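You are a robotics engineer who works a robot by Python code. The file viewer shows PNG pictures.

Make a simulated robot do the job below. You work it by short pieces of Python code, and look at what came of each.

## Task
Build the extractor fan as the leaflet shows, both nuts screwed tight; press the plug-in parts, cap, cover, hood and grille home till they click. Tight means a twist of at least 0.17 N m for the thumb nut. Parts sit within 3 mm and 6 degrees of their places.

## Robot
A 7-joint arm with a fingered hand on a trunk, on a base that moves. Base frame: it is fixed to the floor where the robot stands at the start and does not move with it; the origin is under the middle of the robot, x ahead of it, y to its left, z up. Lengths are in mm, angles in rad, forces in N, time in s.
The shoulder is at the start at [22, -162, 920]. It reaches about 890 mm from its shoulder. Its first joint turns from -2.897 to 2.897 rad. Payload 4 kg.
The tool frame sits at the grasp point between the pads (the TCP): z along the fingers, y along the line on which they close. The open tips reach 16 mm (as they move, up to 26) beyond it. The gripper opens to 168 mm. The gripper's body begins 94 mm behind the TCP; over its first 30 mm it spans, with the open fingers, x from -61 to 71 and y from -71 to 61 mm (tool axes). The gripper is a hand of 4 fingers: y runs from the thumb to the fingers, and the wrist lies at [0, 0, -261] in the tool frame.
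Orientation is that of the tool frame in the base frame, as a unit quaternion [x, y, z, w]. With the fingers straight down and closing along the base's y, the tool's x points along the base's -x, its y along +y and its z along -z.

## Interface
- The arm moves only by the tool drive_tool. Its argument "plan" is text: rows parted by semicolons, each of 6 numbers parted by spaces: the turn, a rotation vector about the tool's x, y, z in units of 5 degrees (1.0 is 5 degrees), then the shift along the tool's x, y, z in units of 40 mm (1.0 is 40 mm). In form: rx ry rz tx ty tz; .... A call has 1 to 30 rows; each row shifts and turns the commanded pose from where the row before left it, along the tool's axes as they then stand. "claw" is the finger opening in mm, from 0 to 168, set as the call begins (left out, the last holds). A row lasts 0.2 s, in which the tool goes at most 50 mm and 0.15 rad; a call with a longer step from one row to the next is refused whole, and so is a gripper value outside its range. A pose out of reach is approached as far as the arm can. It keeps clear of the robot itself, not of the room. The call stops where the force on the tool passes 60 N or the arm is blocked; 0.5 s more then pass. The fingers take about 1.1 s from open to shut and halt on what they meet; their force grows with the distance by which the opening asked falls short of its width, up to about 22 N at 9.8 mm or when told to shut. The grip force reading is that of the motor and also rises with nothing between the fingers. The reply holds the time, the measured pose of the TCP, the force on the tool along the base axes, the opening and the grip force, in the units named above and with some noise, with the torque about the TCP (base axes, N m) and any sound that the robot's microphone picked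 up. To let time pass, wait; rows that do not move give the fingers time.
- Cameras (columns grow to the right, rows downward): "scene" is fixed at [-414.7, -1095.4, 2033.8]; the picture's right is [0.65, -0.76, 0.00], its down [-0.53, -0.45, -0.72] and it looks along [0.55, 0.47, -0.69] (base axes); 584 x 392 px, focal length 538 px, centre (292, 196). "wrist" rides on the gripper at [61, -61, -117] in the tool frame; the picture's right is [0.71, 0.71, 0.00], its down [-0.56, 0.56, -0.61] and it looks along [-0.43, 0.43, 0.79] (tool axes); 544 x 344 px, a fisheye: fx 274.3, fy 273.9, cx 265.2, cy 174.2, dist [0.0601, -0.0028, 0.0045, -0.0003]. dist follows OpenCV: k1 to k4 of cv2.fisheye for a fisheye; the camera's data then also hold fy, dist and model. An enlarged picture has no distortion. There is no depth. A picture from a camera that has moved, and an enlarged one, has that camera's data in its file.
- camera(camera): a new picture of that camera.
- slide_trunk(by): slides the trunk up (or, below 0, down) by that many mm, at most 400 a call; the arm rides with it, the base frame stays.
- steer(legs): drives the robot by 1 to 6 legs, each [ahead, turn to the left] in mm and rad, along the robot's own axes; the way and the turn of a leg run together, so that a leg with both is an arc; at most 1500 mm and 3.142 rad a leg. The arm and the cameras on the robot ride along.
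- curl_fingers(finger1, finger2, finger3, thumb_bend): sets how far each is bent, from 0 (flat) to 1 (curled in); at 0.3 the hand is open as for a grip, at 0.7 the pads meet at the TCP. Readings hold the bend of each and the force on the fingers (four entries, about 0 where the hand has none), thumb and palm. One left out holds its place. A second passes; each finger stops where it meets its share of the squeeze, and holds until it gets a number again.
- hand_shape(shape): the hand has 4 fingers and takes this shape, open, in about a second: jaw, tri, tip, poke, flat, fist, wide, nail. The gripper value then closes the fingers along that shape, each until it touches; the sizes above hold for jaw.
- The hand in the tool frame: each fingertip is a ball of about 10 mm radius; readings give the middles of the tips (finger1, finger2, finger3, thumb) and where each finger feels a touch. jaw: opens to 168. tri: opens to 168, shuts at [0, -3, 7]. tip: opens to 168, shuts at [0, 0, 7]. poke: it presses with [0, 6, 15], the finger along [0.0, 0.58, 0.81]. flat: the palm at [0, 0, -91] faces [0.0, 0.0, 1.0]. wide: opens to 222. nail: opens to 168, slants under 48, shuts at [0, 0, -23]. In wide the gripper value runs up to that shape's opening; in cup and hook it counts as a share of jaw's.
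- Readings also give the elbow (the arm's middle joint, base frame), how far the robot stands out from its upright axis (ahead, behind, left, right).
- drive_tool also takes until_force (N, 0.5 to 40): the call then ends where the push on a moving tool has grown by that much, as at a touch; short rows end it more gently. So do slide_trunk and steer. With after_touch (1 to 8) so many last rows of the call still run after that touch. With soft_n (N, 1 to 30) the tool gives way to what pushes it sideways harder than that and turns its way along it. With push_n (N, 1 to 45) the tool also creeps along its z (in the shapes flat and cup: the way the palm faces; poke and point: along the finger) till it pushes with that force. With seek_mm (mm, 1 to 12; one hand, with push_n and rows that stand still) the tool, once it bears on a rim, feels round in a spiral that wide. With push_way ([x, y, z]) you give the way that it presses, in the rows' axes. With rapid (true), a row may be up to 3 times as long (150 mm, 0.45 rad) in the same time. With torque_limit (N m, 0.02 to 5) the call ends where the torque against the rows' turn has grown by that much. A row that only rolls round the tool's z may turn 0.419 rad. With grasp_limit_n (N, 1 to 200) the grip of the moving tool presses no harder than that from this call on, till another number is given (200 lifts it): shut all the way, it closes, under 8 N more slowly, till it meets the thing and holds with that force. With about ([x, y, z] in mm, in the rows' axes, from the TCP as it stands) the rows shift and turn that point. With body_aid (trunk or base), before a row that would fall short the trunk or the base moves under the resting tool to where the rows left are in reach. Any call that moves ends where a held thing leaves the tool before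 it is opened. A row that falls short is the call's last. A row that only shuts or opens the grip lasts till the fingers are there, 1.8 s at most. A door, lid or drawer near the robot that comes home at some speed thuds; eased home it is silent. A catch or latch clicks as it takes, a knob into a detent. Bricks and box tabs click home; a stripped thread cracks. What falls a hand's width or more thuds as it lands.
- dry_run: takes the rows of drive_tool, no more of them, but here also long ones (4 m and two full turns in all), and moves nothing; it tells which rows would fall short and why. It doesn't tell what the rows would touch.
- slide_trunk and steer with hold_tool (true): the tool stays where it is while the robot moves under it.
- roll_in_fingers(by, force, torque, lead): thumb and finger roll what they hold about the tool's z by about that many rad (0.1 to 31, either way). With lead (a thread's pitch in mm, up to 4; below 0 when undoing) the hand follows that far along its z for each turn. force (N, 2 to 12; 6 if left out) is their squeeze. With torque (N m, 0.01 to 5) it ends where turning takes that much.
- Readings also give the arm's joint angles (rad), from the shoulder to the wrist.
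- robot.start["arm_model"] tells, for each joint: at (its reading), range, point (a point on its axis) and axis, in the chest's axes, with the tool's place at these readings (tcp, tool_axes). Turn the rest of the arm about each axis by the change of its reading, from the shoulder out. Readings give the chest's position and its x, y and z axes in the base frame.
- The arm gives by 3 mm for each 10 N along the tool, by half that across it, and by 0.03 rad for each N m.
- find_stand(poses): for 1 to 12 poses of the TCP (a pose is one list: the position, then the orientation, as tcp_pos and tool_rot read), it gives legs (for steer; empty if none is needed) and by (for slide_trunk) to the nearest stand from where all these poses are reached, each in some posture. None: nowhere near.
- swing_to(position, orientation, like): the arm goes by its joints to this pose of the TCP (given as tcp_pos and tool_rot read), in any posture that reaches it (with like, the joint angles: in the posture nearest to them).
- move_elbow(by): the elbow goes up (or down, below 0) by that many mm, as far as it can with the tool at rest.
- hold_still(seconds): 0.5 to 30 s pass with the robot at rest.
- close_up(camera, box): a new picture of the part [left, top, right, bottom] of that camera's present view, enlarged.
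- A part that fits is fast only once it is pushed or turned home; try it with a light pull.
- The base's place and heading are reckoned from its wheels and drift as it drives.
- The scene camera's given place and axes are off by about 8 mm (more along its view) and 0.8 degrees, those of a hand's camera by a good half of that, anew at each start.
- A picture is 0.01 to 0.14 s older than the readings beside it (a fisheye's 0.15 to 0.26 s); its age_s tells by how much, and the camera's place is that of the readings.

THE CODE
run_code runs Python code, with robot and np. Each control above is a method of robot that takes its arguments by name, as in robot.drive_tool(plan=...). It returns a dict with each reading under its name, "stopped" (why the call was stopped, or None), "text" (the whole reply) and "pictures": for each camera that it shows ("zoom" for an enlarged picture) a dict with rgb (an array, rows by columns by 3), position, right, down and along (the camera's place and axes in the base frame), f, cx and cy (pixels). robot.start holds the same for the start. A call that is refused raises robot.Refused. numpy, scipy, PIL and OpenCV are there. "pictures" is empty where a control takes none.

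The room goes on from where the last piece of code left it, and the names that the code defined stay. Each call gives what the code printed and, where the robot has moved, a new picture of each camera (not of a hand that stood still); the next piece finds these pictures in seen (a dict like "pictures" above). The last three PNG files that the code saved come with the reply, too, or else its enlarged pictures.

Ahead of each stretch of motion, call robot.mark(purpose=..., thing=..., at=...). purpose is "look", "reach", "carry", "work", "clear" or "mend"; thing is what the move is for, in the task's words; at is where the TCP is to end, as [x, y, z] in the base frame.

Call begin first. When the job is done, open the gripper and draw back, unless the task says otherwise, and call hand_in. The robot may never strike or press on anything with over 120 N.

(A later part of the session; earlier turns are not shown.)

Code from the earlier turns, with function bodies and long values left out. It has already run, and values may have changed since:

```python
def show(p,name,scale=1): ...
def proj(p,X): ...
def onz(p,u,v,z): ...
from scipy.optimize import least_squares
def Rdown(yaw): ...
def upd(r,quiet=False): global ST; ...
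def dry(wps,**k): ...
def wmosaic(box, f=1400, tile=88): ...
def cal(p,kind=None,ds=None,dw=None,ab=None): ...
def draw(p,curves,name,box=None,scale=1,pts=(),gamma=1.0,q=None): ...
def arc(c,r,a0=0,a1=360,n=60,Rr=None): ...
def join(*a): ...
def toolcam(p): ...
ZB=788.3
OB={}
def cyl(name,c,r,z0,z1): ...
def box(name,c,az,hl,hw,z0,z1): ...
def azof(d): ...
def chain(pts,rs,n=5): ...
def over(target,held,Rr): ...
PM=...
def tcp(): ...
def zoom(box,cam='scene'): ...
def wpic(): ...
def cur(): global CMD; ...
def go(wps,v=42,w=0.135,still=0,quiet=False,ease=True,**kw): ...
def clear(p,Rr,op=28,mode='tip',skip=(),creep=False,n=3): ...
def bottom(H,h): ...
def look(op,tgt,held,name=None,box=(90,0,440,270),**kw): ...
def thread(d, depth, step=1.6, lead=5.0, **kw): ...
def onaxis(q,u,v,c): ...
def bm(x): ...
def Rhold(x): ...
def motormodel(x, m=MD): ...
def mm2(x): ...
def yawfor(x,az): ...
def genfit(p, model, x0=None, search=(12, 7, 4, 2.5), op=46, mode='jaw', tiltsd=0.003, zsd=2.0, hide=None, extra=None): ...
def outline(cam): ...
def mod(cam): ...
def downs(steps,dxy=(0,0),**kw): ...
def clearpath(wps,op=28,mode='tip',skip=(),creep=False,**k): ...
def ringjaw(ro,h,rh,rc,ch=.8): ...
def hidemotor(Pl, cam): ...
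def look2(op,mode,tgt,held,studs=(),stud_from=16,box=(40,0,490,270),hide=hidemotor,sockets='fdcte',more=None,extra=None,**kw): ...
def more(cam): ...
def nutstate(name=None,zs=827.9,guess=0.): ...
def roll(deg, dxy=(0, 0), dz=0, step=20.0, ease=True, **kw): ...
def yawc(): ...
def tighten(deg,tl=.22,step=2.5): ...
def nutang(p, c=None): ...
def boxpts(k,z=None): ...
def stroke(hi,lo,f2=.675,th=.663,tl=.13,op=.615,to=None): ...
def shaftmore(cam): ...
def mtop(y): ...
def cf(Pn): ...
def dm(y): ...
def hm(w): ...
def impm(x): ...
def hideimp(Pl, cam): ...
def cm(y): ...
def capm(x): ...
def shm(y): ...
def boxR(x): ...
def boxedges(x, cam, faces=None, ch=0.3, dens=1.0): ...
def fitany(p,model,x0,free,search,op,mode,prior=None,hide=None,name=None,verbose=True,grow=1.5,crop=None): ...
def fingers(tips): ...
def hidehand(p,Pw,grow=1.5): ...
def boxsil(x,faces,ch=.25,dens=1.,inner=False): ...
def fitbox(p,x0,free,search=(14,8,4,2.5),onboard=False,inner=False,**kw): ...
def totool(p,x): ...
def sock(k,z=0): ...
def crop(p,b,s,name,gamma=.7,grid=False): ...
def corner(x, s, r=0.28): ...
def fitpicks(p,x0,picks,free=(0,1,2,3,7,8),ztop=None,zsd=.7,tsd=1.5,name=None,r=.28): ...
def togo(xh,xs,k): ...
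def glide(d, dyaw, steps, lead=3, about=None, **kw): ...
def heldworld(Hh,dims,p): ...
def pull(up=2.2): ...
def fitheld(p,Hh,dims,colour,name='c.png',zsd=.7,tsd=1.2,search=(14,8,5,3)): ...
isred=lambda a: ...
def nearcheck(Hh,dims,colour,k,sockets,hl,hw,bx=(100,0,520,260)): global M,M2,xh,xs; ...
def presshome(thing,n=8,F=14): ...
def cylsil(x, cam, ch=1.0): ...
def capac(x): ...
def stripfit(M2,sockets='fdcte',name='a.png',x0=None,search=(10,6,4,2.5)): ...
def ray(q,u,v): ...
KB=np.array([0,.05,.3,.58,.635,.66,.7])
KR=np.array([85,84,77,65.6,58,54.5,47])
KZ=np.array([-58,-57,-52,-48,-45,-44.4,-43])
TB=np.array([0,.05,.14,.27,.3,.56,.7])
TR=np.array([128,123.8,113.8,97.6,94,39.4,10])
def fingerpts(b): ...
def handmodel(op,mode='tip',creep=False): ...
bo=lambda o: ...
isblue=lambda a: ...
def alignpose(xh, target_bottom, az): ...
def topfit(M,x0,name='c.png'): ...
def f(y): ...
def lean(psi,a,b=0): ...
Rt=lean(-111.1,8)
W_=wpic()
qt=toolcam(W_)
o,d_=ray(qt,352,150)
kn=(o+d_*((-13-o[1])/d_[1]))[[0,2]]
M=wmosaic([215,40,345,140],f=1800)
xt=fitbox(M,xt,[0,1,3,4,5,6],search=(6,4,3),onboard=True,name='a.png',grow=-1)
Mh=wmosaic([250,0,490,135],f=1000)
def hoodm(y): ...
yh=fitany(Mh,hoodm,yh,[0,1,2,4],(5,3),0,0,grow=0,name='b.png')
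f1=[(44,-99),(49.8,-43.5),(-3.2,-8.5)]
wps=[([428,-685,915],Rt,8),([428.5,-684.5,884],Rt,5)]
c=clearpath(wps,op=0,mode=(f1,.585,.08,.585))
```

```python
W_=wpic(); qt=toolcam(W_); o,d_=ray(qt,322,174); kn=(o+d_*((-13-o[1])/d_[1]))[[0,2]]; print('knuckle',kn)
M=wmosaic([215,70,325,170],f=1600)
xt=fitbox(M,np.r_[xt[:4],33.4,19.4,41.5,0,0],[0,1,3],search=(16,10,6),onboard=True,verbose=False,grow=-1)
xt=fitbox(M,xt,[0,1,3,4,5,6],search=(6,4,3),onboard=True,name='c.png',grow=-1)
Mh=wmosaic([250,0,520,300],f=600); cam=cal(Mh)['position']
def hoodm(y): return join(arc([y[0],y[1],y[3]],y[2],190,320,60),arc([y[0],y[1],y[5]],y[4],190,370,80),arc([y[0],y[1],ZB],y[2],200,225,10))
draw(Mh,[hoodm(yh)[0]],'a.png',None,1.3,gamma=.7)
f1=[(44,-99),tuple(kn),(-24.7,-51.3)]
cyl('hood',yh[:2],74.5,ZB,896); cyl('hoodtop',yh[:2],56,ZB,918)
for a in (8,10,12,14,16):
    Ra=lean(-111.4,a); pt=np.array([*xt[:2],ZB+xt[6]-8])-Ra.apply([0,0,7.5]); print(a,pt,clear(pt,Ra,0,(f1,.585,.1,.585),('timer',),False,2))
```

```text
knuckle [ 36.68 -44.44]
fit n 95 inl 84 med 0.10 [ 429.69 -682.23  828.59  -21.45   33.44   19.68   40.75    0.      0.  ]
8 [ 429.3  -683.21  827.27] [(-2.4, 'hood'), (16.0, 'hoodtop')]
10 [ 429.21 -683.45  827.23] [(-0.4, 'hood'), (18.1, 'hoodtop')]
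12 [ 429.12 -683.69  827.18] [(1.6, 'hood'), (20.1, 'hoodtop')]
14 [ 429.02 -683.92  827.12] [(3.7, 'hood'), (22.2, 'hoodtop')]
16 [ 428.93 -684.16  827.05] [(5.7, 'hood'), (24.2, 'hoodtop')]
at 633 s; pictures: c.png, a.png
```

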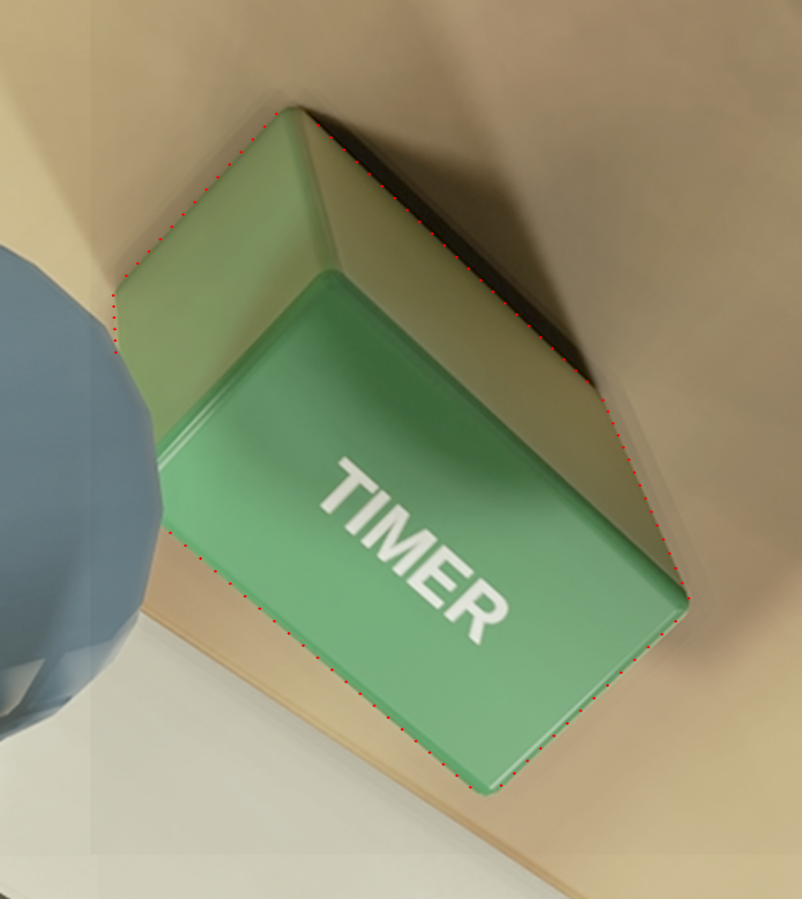

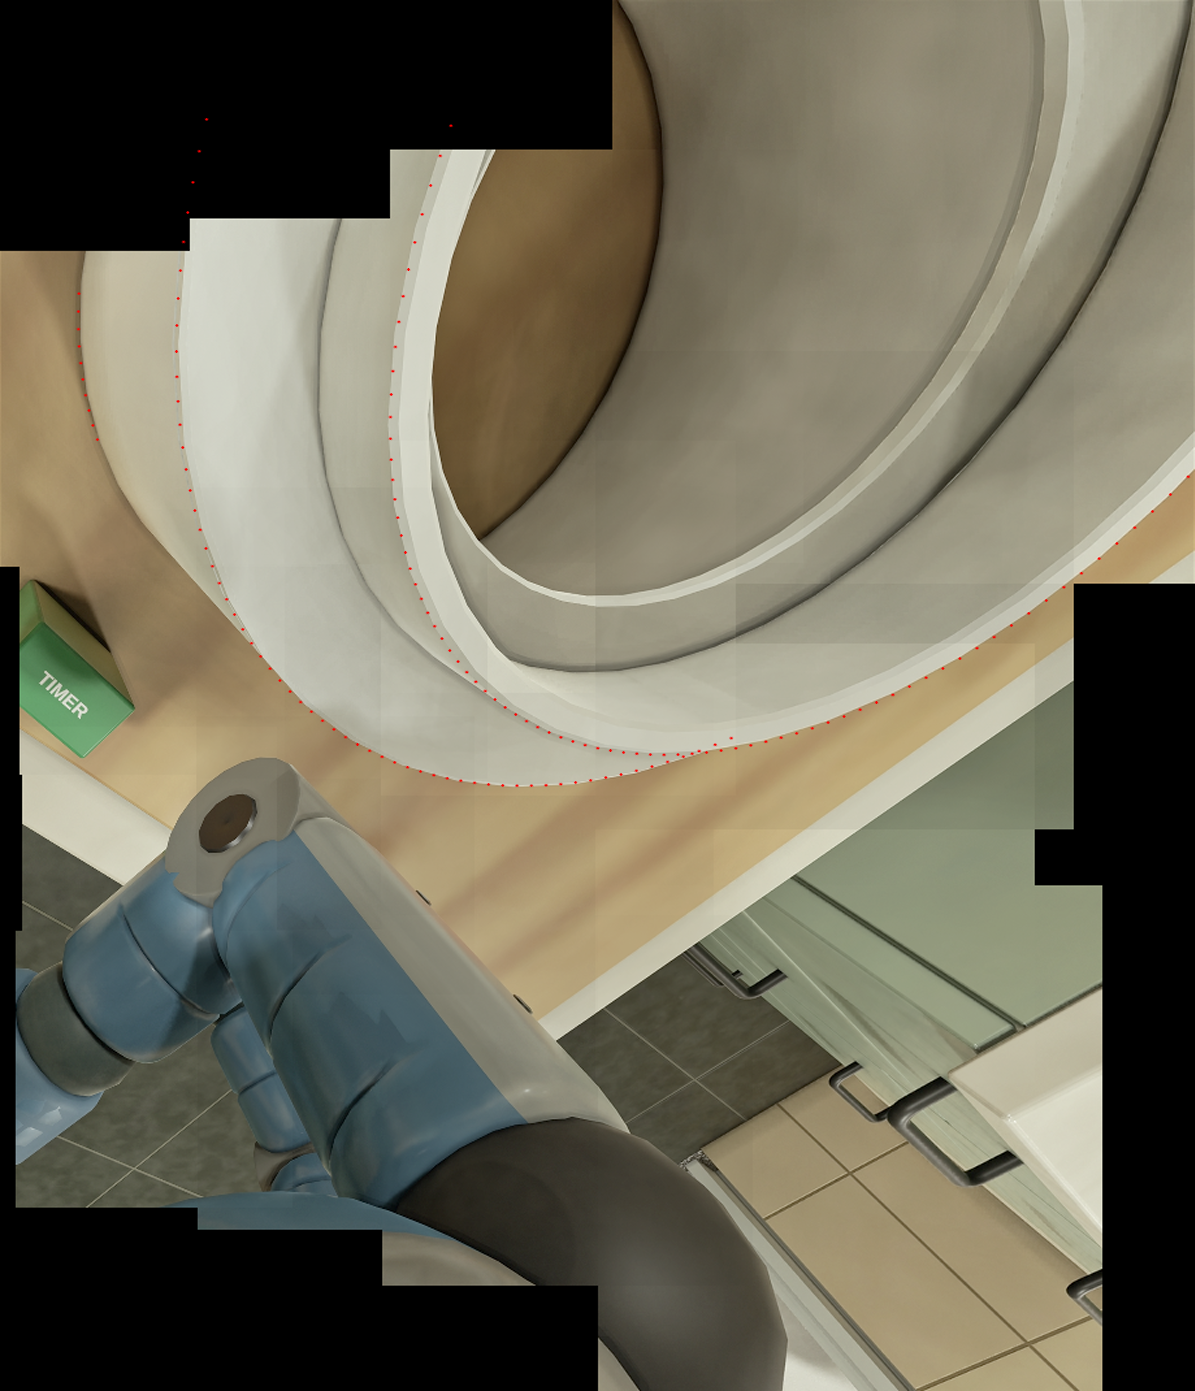

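```python
Ra=lean(-111.45,11); pt=np.array([*xt[:2],ZB+41-9])-Ra.apply([0,0,8]); off=tcp()-cur()[0]; print(pt,off)
pt=pt-off*np.array([.5,.5,0])
wps=[(pt+[-0.5,-1.3,40],Ra,5),(pt+[0,0,10],Ra,5),(pt,Ra,4)]
c=clearpath(wps,op=0,mode=(f1,.585,.1,.585))
r=go(wps,w=.03,until_force=3); print(r['bend'],r['fingertips'])
MD=[33.45,19.5,40.5]
Mpre=wmosaic([205,90,335,215],f=1400)
xt2=fitbox(Mpre,np.r_[xt[:4],MD,0,0],[0,1,3],search=(18,10,5,3),onboard=True,grow=0,verbose=False); xt2=fitbox(Mpre,xt2,[0,1,3,4,5,6],search=(5,3),onboard=True,grow=0,name='c.png'); Hp=totool(Mpre,xt2); print(Hp)
```

```text
[ 429.13 -683.66  826.94] [-0.1 -1.4 -0.2]
[(0.0, 'hood', array([ 429., -683.,  836.])), (5.7, 'timer', array([ 429., -683.,  834.])), (18.5, 'hoodtop', array([ 429., -683.,  836.]))]
t 636.1 tcp [428.8, -684.0, 828.3] yaw -111.5 tilt [ 3.83 10.19] F [-0.3, 0.3, 0.2] T [0.03, -0.02, 0.01] op 57.3 ff [0.1, 0.0, 0.0, 0.0, 0.0]  {}
[1.0, 0.58, 0.08, 0.58] [[-24.7, 0.0, -51.3], [0.1, 35.5, 6.9], [-121.0, -0.5, -11.6], [0.5, -34.8, 7.5]]
fit n 70 inl 67 med 0.11 [ 430.53 -682.83  827.59  -21.33   33.85   19.54   41.54    0.      0.  ]
{'top': array([1.76, 1.18, 0.  ]), 'bot': array([-6.14,  1.31, 40.78]), 'turn': np.float64(89.77893448690911), 'tilt': array([-10.89,   0.18])}
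at 636 s; pictures: scene, wrist, c.png
```

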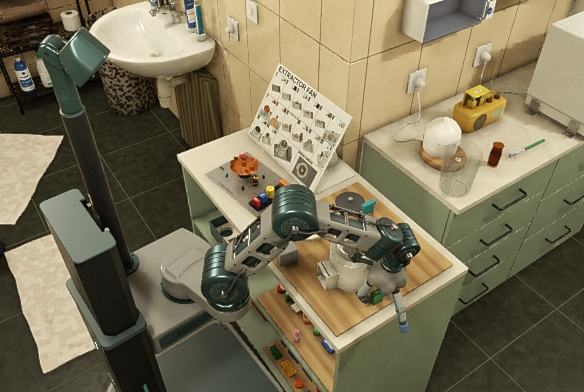

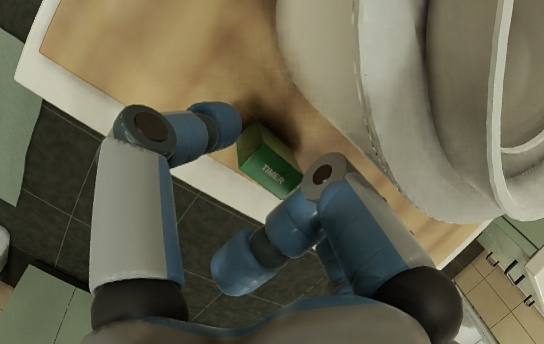

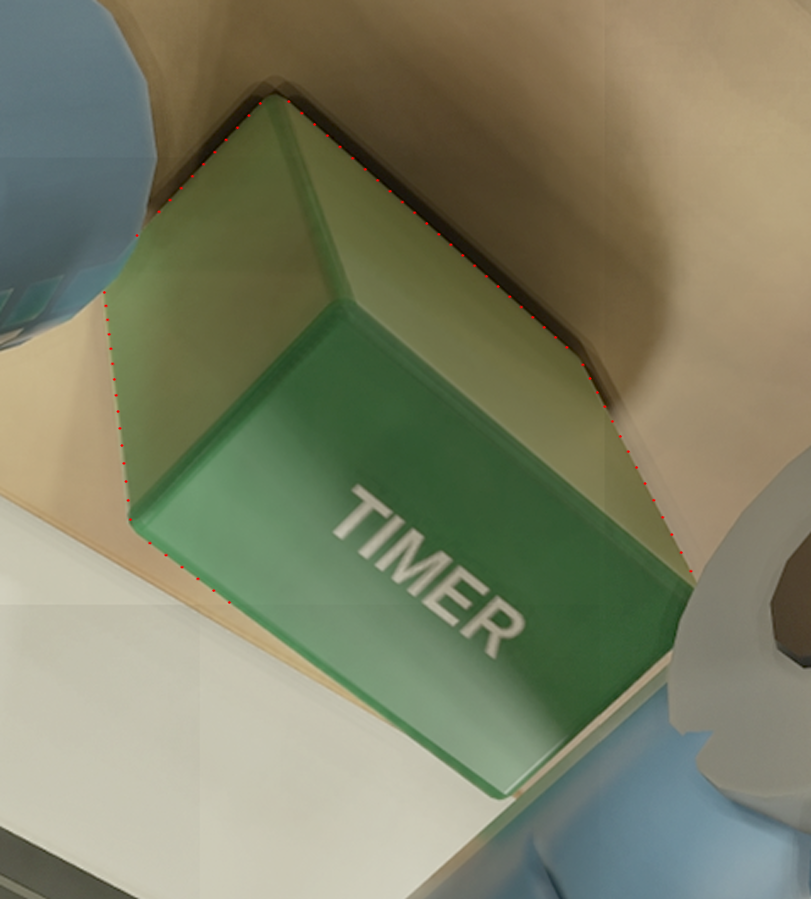

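```python
r=upd(robot.curl_fingers(finger2=0.655,thumb_bend=0.655)); print(r['bend'],r['fingertips'])
M=wmosaic([205,90,335,215],f=1400); un=crop(M,(120,60,650,620),1.6,'a.png')
```

```text
t 637.4 tcp [428.9, -684.2, 828.4] yaw -111.5 tilt [ 3.98 10.16] F [0.5, 0.1, 0.9] T [0.0, 0.01, -0.01] op 51.6 ff [0.0, 4.3, 0.1, 0.1, 4.1]  {'mean force': [-0.21, -0.04, -0.09], 'touch': [None, [-0.9, 21.4, 9.1], None, [0.2, -12.9, 7.8]]}
[1.0, 0.61, 0.1, 0.64] [[-24.7, 0.0, -51.3], [-0.9, 28.1, 8.8], [-119.5, 0.2, -10.2], [0.6, -20.9, 7.0]]
at 637 s; pictures: scene, wrist, a.png
```

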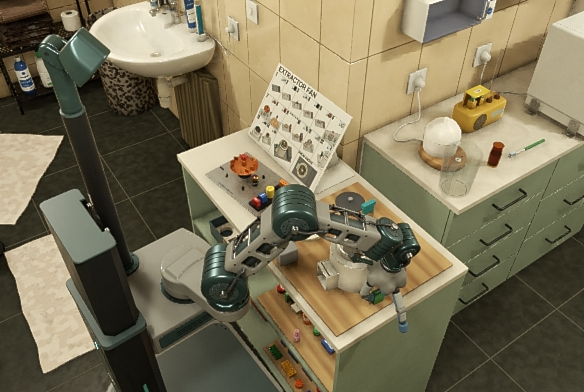

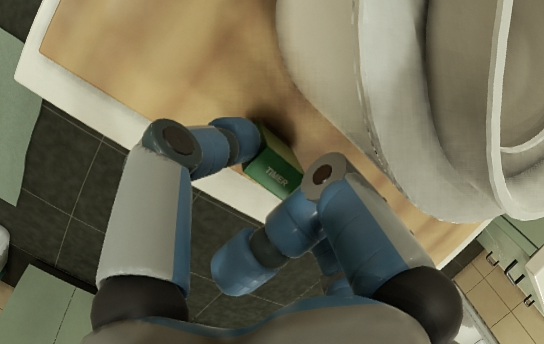

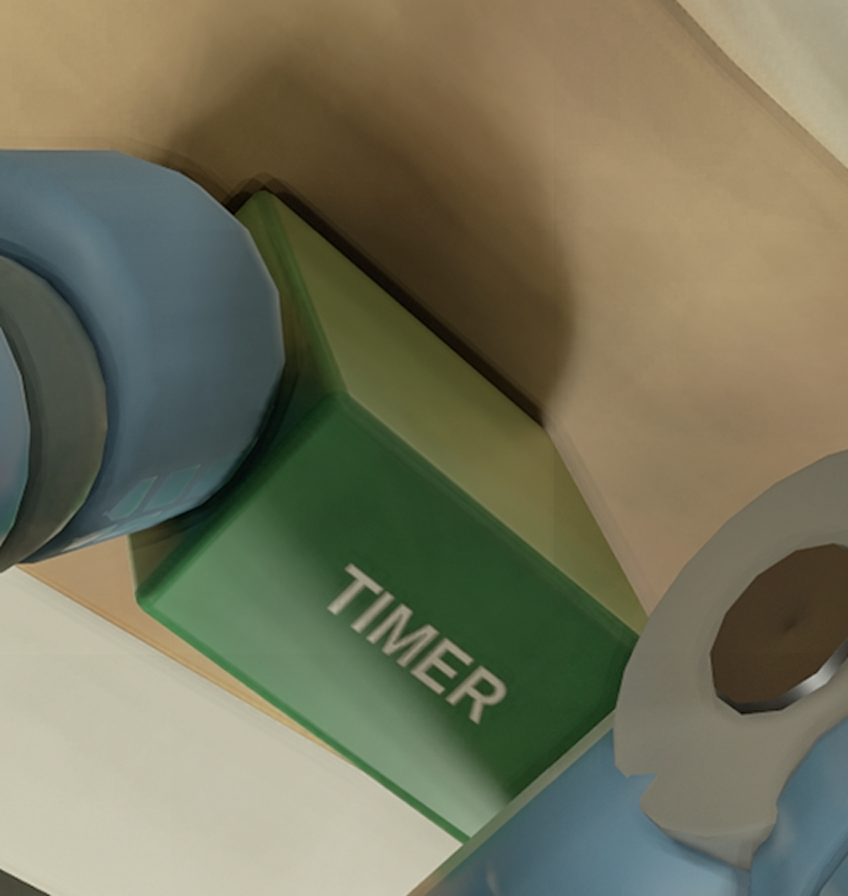

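```python
OB.pop('timer',None)
p0,R0=cur(); Rt=lean(-187.2,11)
tg=over(sock('t',11.5+17)+[1.2,-0.3,0],np.array([-6.1,3,40.8]),Rt); print(tg)
robot.mark(purpose='carry',thing='timer (plug-in part)',at=list((tg-[0,0,28.5]).round(1)))
r=go([(p0+[-.4,-1,8],R0,4),(p0+[-2,-5,40],R0,10)]); print(r['bend'],r['fingertips'])
isgreen=lambda a:(a[...,1]>1.0*a[...,0])&(a[...,1]>1.3*a[...,2])
M=wmosaic([205,90,335,215],f=1400); un=crop(M,(120,60,650,620),1.6,'a.png')
```

```text
[ 583.69 -175.51  855.37]
t 639.2 tcp [428.2, -689.9, 868.2] yaw -111.5 tilt [ 3.89 10.1 ] F [-0.8, -0.1, -0.3] T [-0.01, 0.0, -0.02] op 50.3 ff [0.0, 4.8, 0.0, 0.0, 4.8]  {'touch': [None, [0.4, 21.8, 8.5], None, [-0.4, -11.1, 6.7]]}
[1.0, 0.6, 0.1, 0.65] [[-24.7, 0.0, -51.3], [-0.1, 29.2, 9.5], [-117.9, 0.2, -8.6], [-0.3, -18.4, 6.1]]
at 639 s; pictures: scene, wrist, a.png
```

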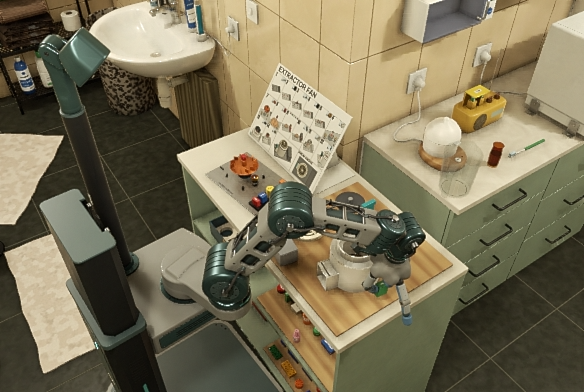

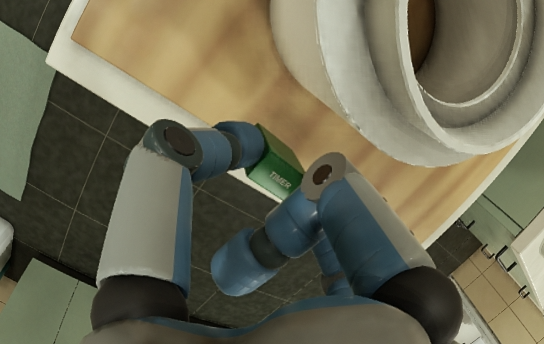

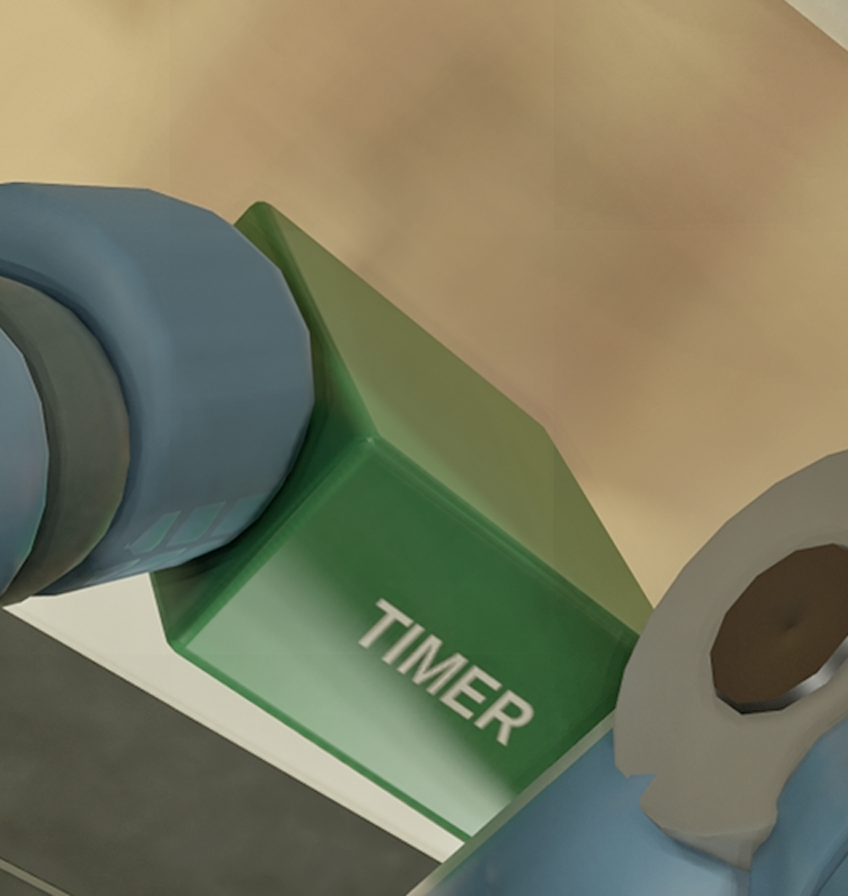

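```python
p0,R0=cur()
wps=[(p0+[0,-2,70],R0,25),([436,-655,980],lean(-115,11),32),([490,-450,978],lean(-150,11)),([570,-220,915],Rt),(tg+[-2,-3,32],Rt,24),(tg+[0,0,14],Rt,14),(tg,Rt,10)]
c=clearpath(wps,op=0,mode=(f1,.6,.1,.65)); dry(wps)
if c>4:
    r=go(wps,still=2,grasp_limit_n=200); print(r['bend'],r['fingertips'])
    M=wmosaic([205,90,335,215],f=1400); un=crop(M,(120,0,650,620),1.6,'a.png')
```

```text
[(16.9, 'in_f', array([ 584., -176.,  855.])), (18.6, 'hood', array([ 427., -688.,  871.])), (21.5, 'in_c', array([ 584., -176.,  855.]))]
22 every row is in reach
fingertips at the last pose, as now bent (base frame): [[550.0, -172.0, 902.0], [582.0, -206.0, 847.0], [467.0, -161.0, 842.0], [587.0, -157.0, 850.0]]
t 644.1 tcp [584.6, -175.9, 855.2] yaw -187.0 tilt [11.01 -1.25] F [0.1, 0.1, -0.4] T [0.01, 0.01, 0.02] op 51.1 ff [0.0, 5.0, 0.0, 0.0, 5.1]  {'mean force': [-0.42, -0.02, -0.38], 'touch': [None, [-0.9, 22.9, 8.8], None, [-0.2, -10.9, 6.7]]}
[1.0, 0.59, 0.06, 0.66] [[-24.7, 0.0, -51.3], [-0.5, 30.0, 10.4], [-122.8, 0.2, -13.2], [-0.8, -17.8, 7.3]]
at 644 s; pictures: scene, wrist, a.png
```

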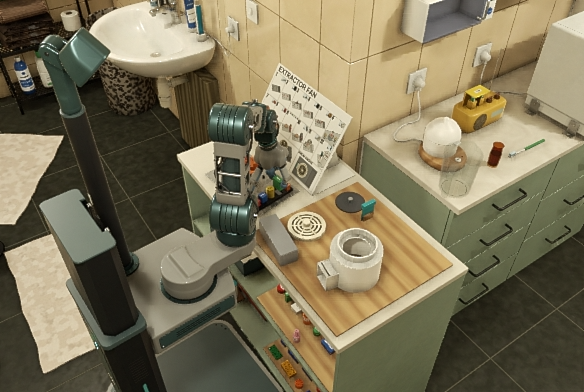

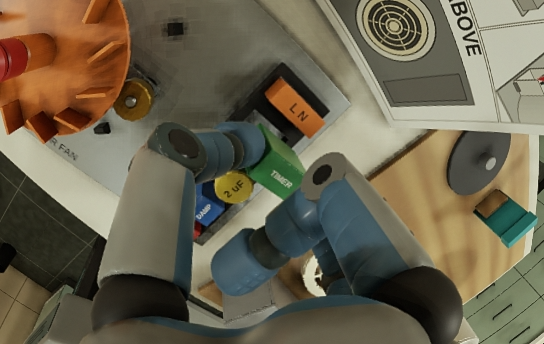

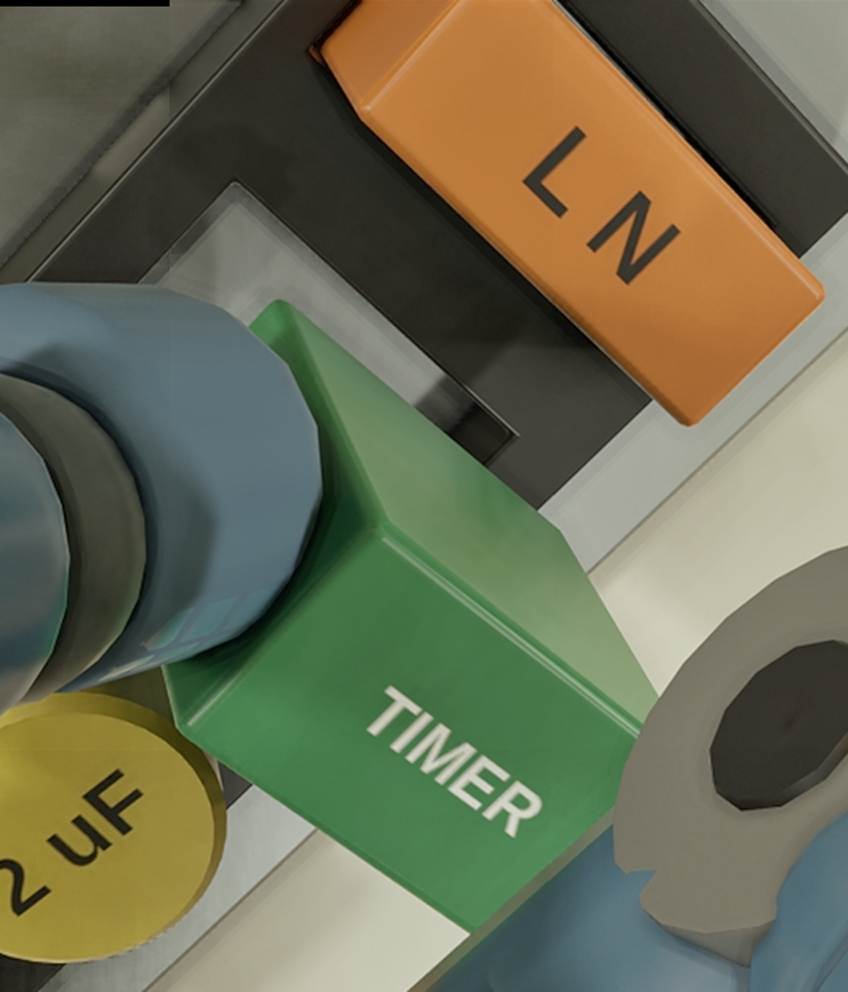

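```python
r=upd(robot.curl_fingers(finger2=0.70)); print(r['bend'],r['fingertips'])
_fg=fingers
def fingers(tips):
    S_=[]
    for t,dv in zip(tips,([1,0],[0,1],[-1,0],[0,-1])):
        dv=np.array(dv,float); rr=np.dot(t[:2],dv)
        if rr<0: pts=[(44,-99),(36.7,-44.4),(rr,t[2])]
        else: b=np.interp(-rr,-TR,TB); pts=[(44,-99),(np.interp(b,KB,KR),np.interp(b,KB,KZ)),(rr+1.5,t[2])]
        S_+=chain([(*(dv*a),b) for a,b in pts],[14,13,12])
    return np.array(S_,float)
M=wmosaic([205,90,335,215],f=1400); un=crop(M,(120,0,650,620),1.6,'a.png')
```

```text
t 645.4 tcp [584.5, -175.8, 855.2] yaw -187.0 tilt [11.01 -1.25] F [-0.2, 0.1, -0.4] T [0.0, -0.02, 0.02] op 53.1 ff [0.1, 4.6, 0.0, 0.0, 4.4]  {'mean force': [0.06, 0.0, -0.09], 'touch': [None, [-0.3, 23.1, 12.6], None, [0.2, -10.1, 10.1]]}
[1.0, 0.58, 0.06, 0.68] [[-24.7, 0.0, -51.3], [0.1, 31.3, 14.2], [-122.8, 0.2, -13.2], [0.8, -18.3, 9.6]]
at 645 s; pictures: scene, wrist, a.png
```

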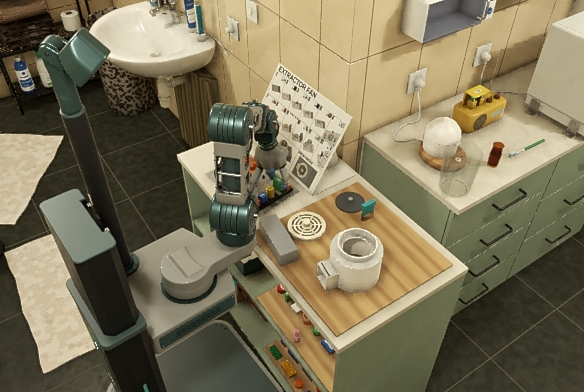

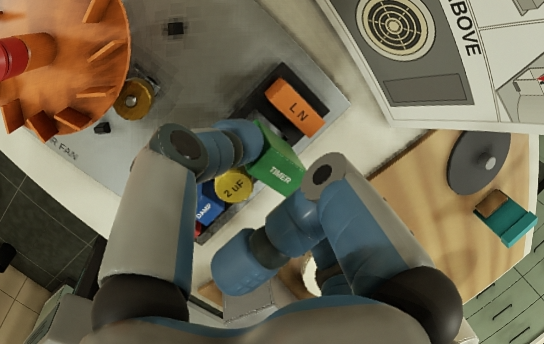

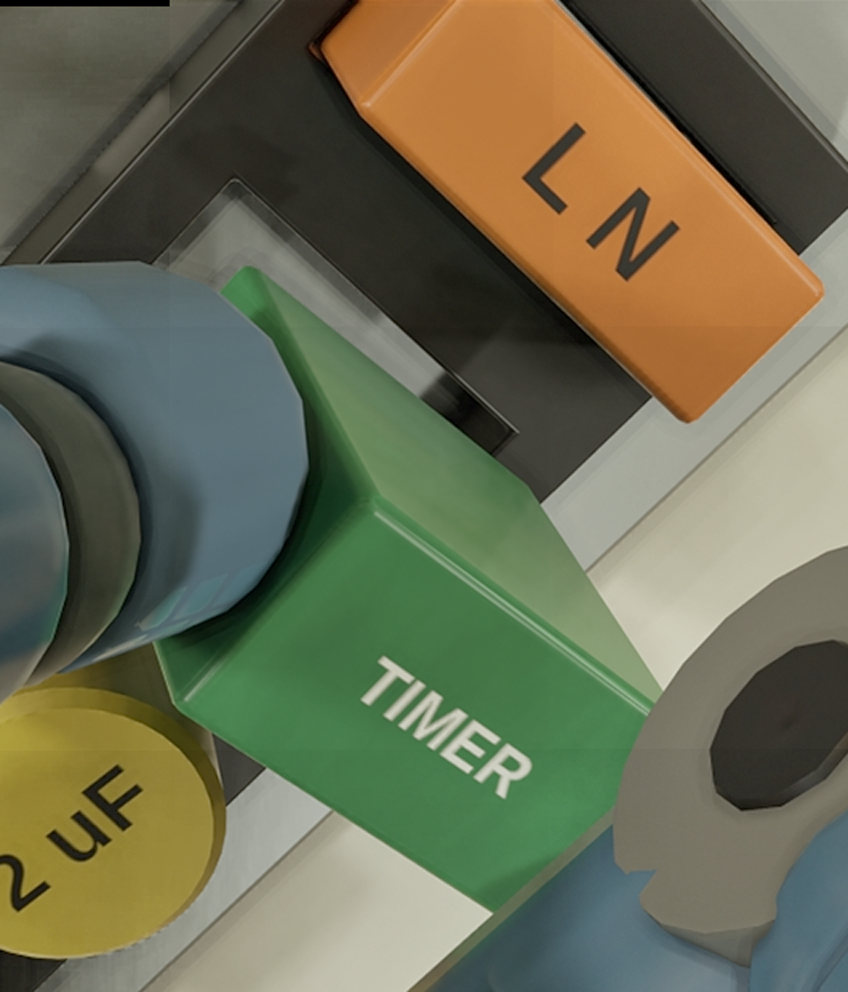

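```python
def fitcorners(M,uu,sg,x0,zsd=None):
    q=cal(M); x_=np.array(x0,float); fr=[0,1,2,3,7,8]
    def f(y):
        xx=x_.copy(); xx[fr]=y; return (proj(q,np.array([corner(xx,s,.25) for s in sg]))-uu).ravel()
    so=least_squares(f,x_[fr]); x_[fr]=so.x; print('corners res',np.abs(so.fun).max().round(1),x_); return x_
MD=[33.5,19.5,41.4]
x_=fitcorners(M,un(376,501,174,703,248,266,527,486),[(1,-1,0),(1,1,0),(1,-1,1),(-1,-1,1)],np.r_[tcp()+[0,-5,-3],82.7,MD,0,0])
isgreen=lambda a:(a[...,1]>1.08*a[...,0])&(a[...,1]>1.2*a[...,2])
xh,Hh=fitheld(M,totool(M,x_),MD,isgreen,zsd=2,tsd=3,search=(8,5,3)); print(xh); box('held',xh[:2],xh[3],19,11,xh[2]-42,xh[2])
M2=wmosaic([100,0,420,260],f=800); xs=stripfit(M2,sockets='t'); d,da=togo(xh,xs,'t')
```

```text
corners res 2.4 [ 586.71 -182.18  852.33   84.33   33.5    19.5    41.4     5.89   -0.18]
held n 112 inl 97 med 0.25 {'top': array([2.05, 6.09, 3.84]), 'bot': array([-6.08,  2.08, 44.23]), 'turn': np.float64(-90.96), 'tilt': array([-11.26,  -5.54])}
[ 586.49 -182.17  851.82   85.06   33.5    19.5    41.4     5.64   -0.46]
strip: n 103 inl 78 med 0.36 shift [ 3.04 -1.27 -2.62] turn [ 0.03 -0.01  0.2 ]
to go [  0.33  -0.95 -16.2 ] turn -2.45 | reading-cmd [ 0.81 -0.29 -0.17]
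at 645 s; pictures: c.png, a.png
```

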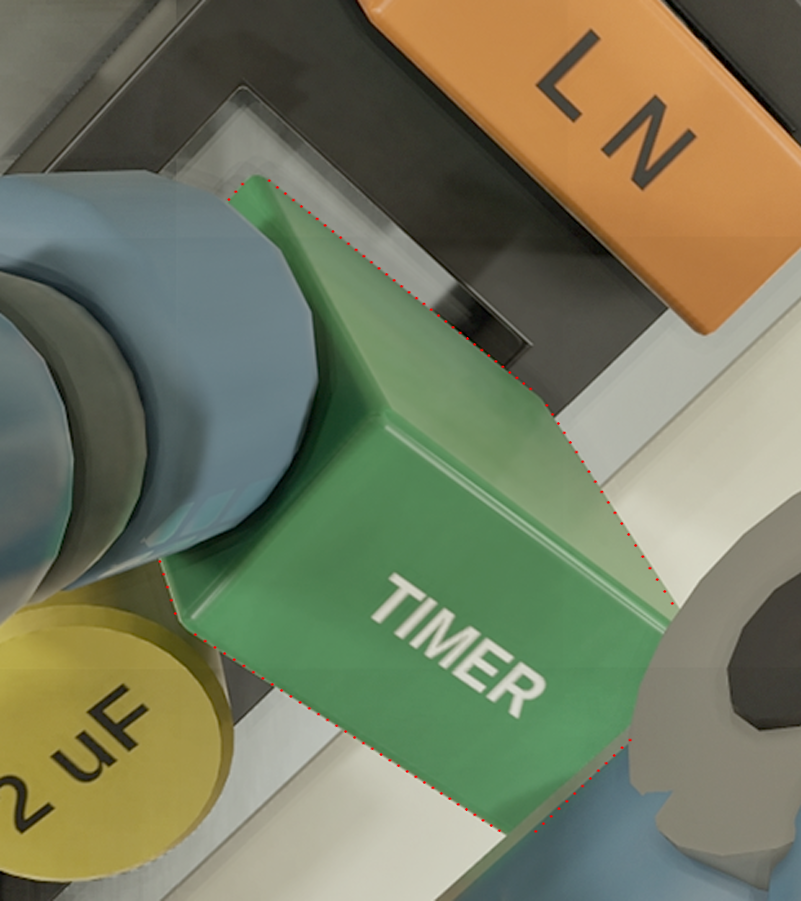

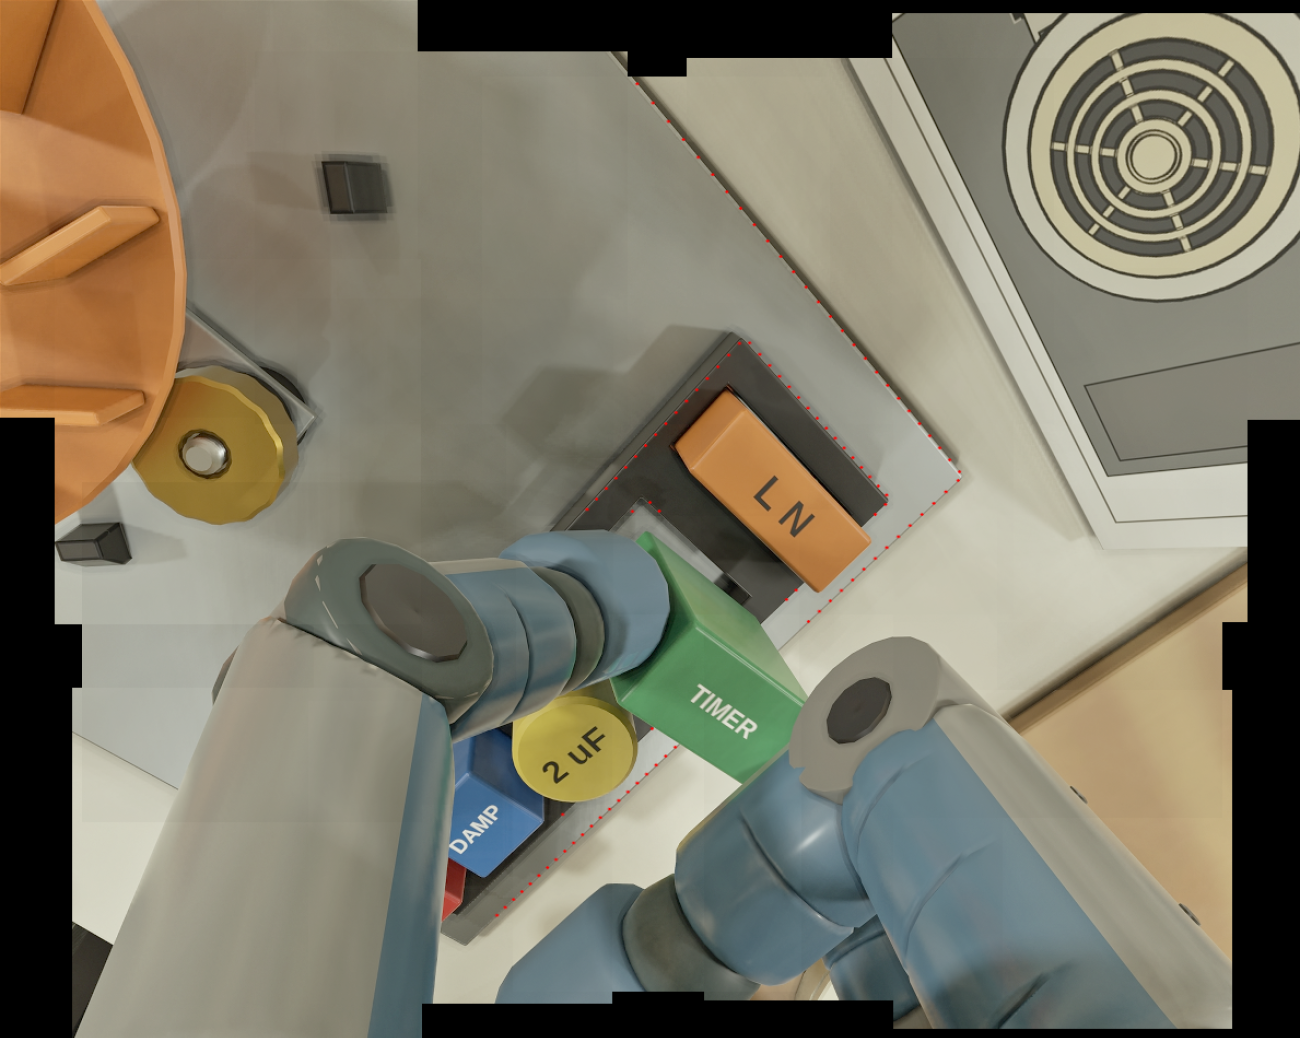

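```python
def sockcorners(M,uu,z,k='t'):
    q=cal(M); A,B=[onz(q,*u,z) for u in uu]; e=(A-B)/np.linalg.norm(A-B); v=np.array([-e[1],e[0],0]); c=(A+B)/2+v*PM[k+'w']; print('z',z,'len %.2f az %.2f'%(np.linalg.norm(A-B),azof(e[:2])),c); return c
for z in (795,797.2): T_=sockcorners(M,un(233,177,519,433),z)
T_=sockcorners(M,un(233,177,519,433),796.3)
pn,Rn=alignpose(xh,T_+[0,0,5],82.8); print(pn,cur()[0])
wps=[(pn+[0,0,5],Rn,4),(pn,Rn,4)]
cfg=(f1,.58,.06,.66); c=clearpath(wps,op=0,mode=cfg,skip=('held',),w=.05); print(clear(pn-[0,0,19],Rn,0,cfg,('held',),False,5))
if c>3:
    r=go(wps,w=.05,still=2); print(r['fingertips'])
    M=wmosaic([205,90,335,215],f=1400); xh,Hh=fitheld(M,Hh,MD,isgreen,zsd=1,tsd=2,search=(8,5,3),name=None); print(xh); un=crop(M,(120,0,650,620),1.6,'a.png')
```

```text
Traceback (most recent call last):
  File "code2", line 13, in onz
    d=ray(p,u,v); return p['position']+d*(z-p['position'][2])/d[2]
  File "code189", line 2, in ray
    a=fishon(q,u,v,0.); o=q['position']; d_=a-o; return o,d_/np.linalg.norm(d_)
  File "code47", line 6, in fishon
    def fishon(q,u,v,z): d=fishray(q,u,v); return q['position']+d*(z-q['position'][2])/d[2]
                           ~~~~~~~^^^^^^^
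  File "code47", line 3, in fishray
    x=np.array([(u-q['cx'])/q['f'],(v-q['cy'])/q['fy']]); td=np.linalg.norm(x); k=q['dist']; th=td
                                               ~^^^^^^
KeyError: 'fy'
at 645 s; pictures: none, as the robot has not moved
```

```python
def ray(p,u,v):
    d=p['right']*(u-p['cx'])/p['f']+p['down']*(v-p['cy'])/p['f']+p['along']; return d/np.linalg.norm(d)
print(proj(cal(M),onz(cal(M),100.,200.,800)[None]))
for z in (795,797.2): T_=sockcorners(M,un(233,177,519,433),z)
T_=sockcorners(M,un(233,177,519,433),796.3)
pn,Rn=alignpose(xh,T_+[0,0,5],82.8); print(pn,cur()[0])
wps=[(pn+[0,0,5],Rn,4),(pn,Rn,4)]
cfg=(f1,.58,.06,.66); c=clearpath(wps,op=0,mode=cfg,skip=('held',),w=.05); print(clear(pn-[0,0,19],Rn,0,cfg,('held',),False,5))
if c>3 and np.linalg.norm((pn-cur()[0])[:2])<9:
    r=go(wps,w=.05,still=2); print(r['fingertips'])
    M=wmosaic([205,90,335,215],f=1400); xh,Hh=fitheld(M,Hh,MD,isgreen,zsd=1,tsd=2,search=(8,5,3),name=None); print(xh); un=crop(M,(120,0,650,620),1.6,'a.png')
```

```text
[[ 99.96 200.01]]
z 795 len 36.10 az 83.43 [ 587.03 -178.8   795.  ]
z 797.2 len 35.68 az 83.43 [ 587.42 -178.03  797.2 ]
z 796.3 len 35.85 az 83.43 [ 587.26 -178.34  796.3 ]
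[ 584.75 -171.31  845.63] [ 583.69 -175.51  855.37]
[(15.2, 'in_f', array([ 585., -171.,  846.])), (18.7, 'in_c', array([ 585., -171.,  846.])), (18.9, 'in_e', array([ 585., -171.,  846.]))]
[(5.2, 'in_f'), (9.0, 'strip'), (10.3, 'in_e'), (14.8, 'imp'), (18.1, 'in_c')]
t 647.0 tcp [585.7, -170.7, 847.3] yaw -189.6 tilt [10.04 -7.42] F [-0.3, -1.5, -0.3] T [-0.03, 0.03, 0.02] op 51.1 ff [0.2, 3.0, 0.0, 0.2, 3.0]  {'mean force': [-0.2, 0.14, -0.23], 'touch': [None, [0.3, 22.5, 12.1], None, [0.4, -11.3, 7.6]]}
[[-24.7, 0.0, -51.3], [-0.9, 30.1, 14.5], [-122.8, 0.2, -13.2], [0.3, -19.2, 5.6]]
held n 110 inl 97 med 0.39 {'top': array([2.13, 7.17, 3.34]), 'bot': array([-6.15, -0.75, 43.12]), 'turn': np.float64(-91.06), 'tilt': array([-11.46, -10.96])}
[ 587.16 -178.47  845.18   83.69   33.5    19.5    41.4     5.28   -0.34]
at 647 s; pictures: scene, wrist, a.png
```

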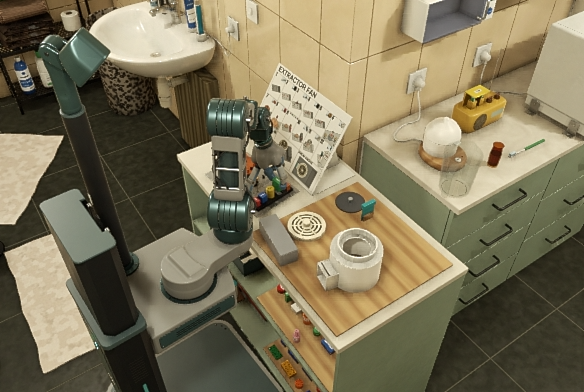

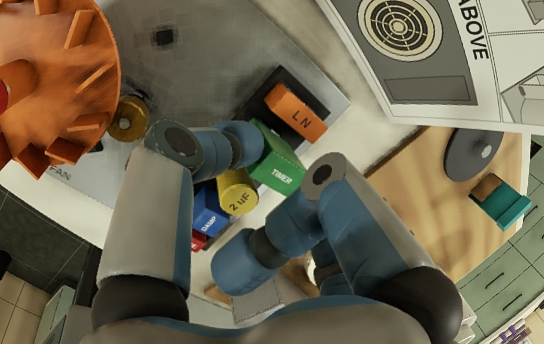

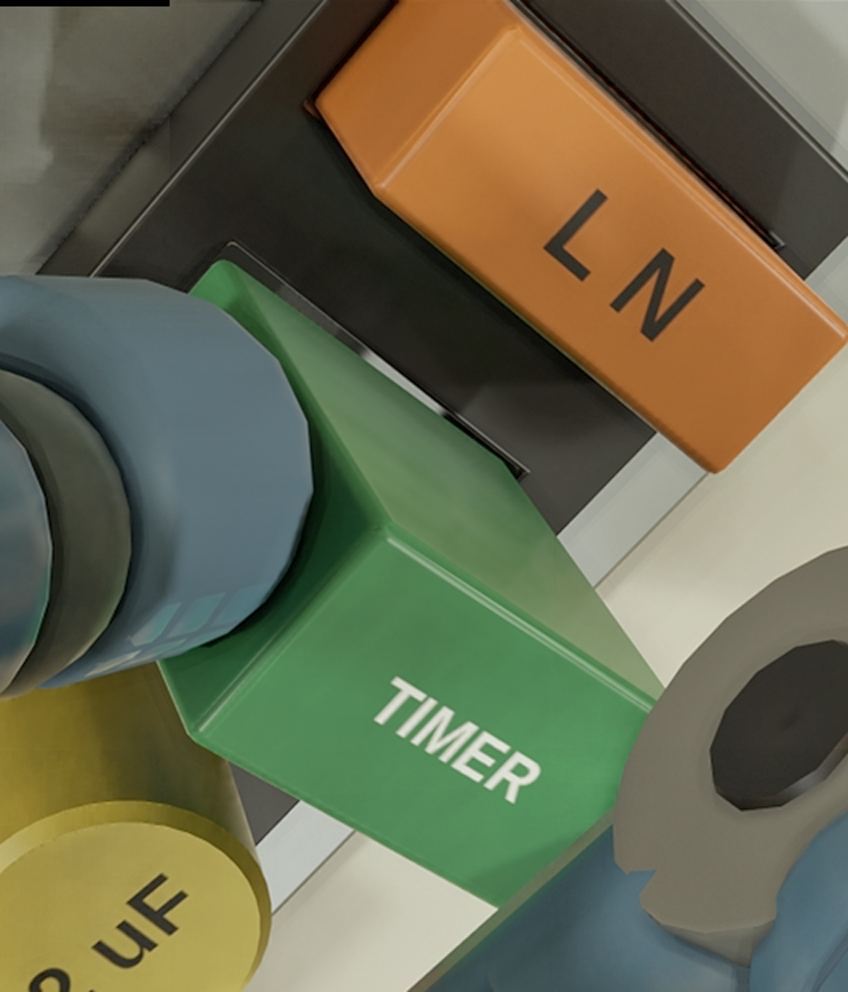

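```python
for z in (795,797.2): T_=sockcorners(M,un(233,242,527,472),z)
box('held',xh[:2],xh[3],20,12,xh[2]-42,xh[2])
M2=wmosaic([150,0,420,260],f=800); xs=stripfit(M2,sockets='t'); d,da=togo(xh,xs,'t')
b_=np.array(xh[:3])+boxR(xh).apply([0,0,-xh[6]]); print('foot',b_,'socket by strip',b_+d)
# the terminal's top as a check of the height
q=cal(M); xe=fitcorners(M,un(372,190,518,25,716,474,850,337),[(1,1,0),(1,-1,0),(-1,1,0),(-1,-1,0)],np.r_[sock('e',30),82.8,39.5,15.5,30,0,0])
```

```text
z 795 len 35.92 az 83.02 [ 584.99 -180.19  795.  ]
z 797.2 len 35.47 az 83.02 [ 585.52 -179.14  797.2 ]
strip: n 83 inl 69 med 0.28 shift [ 1.07 -1.48  0.41] turn [ 0.01 -0.01  0.22]
to go [-2.2  -4.62 -6.5 ] turn -1.07 | reading-cmd [0.95 0.61 1.67]
foot [ 587.41 -174.66  803.95] socket by strip [ 585.21 -179.28  797.45]
corners res 0.8 [ 616.57 -181.57  818.57   82.9    39.5    15.5    30.      1.03   -0.33]
at 647 s; pictures: a.png
```

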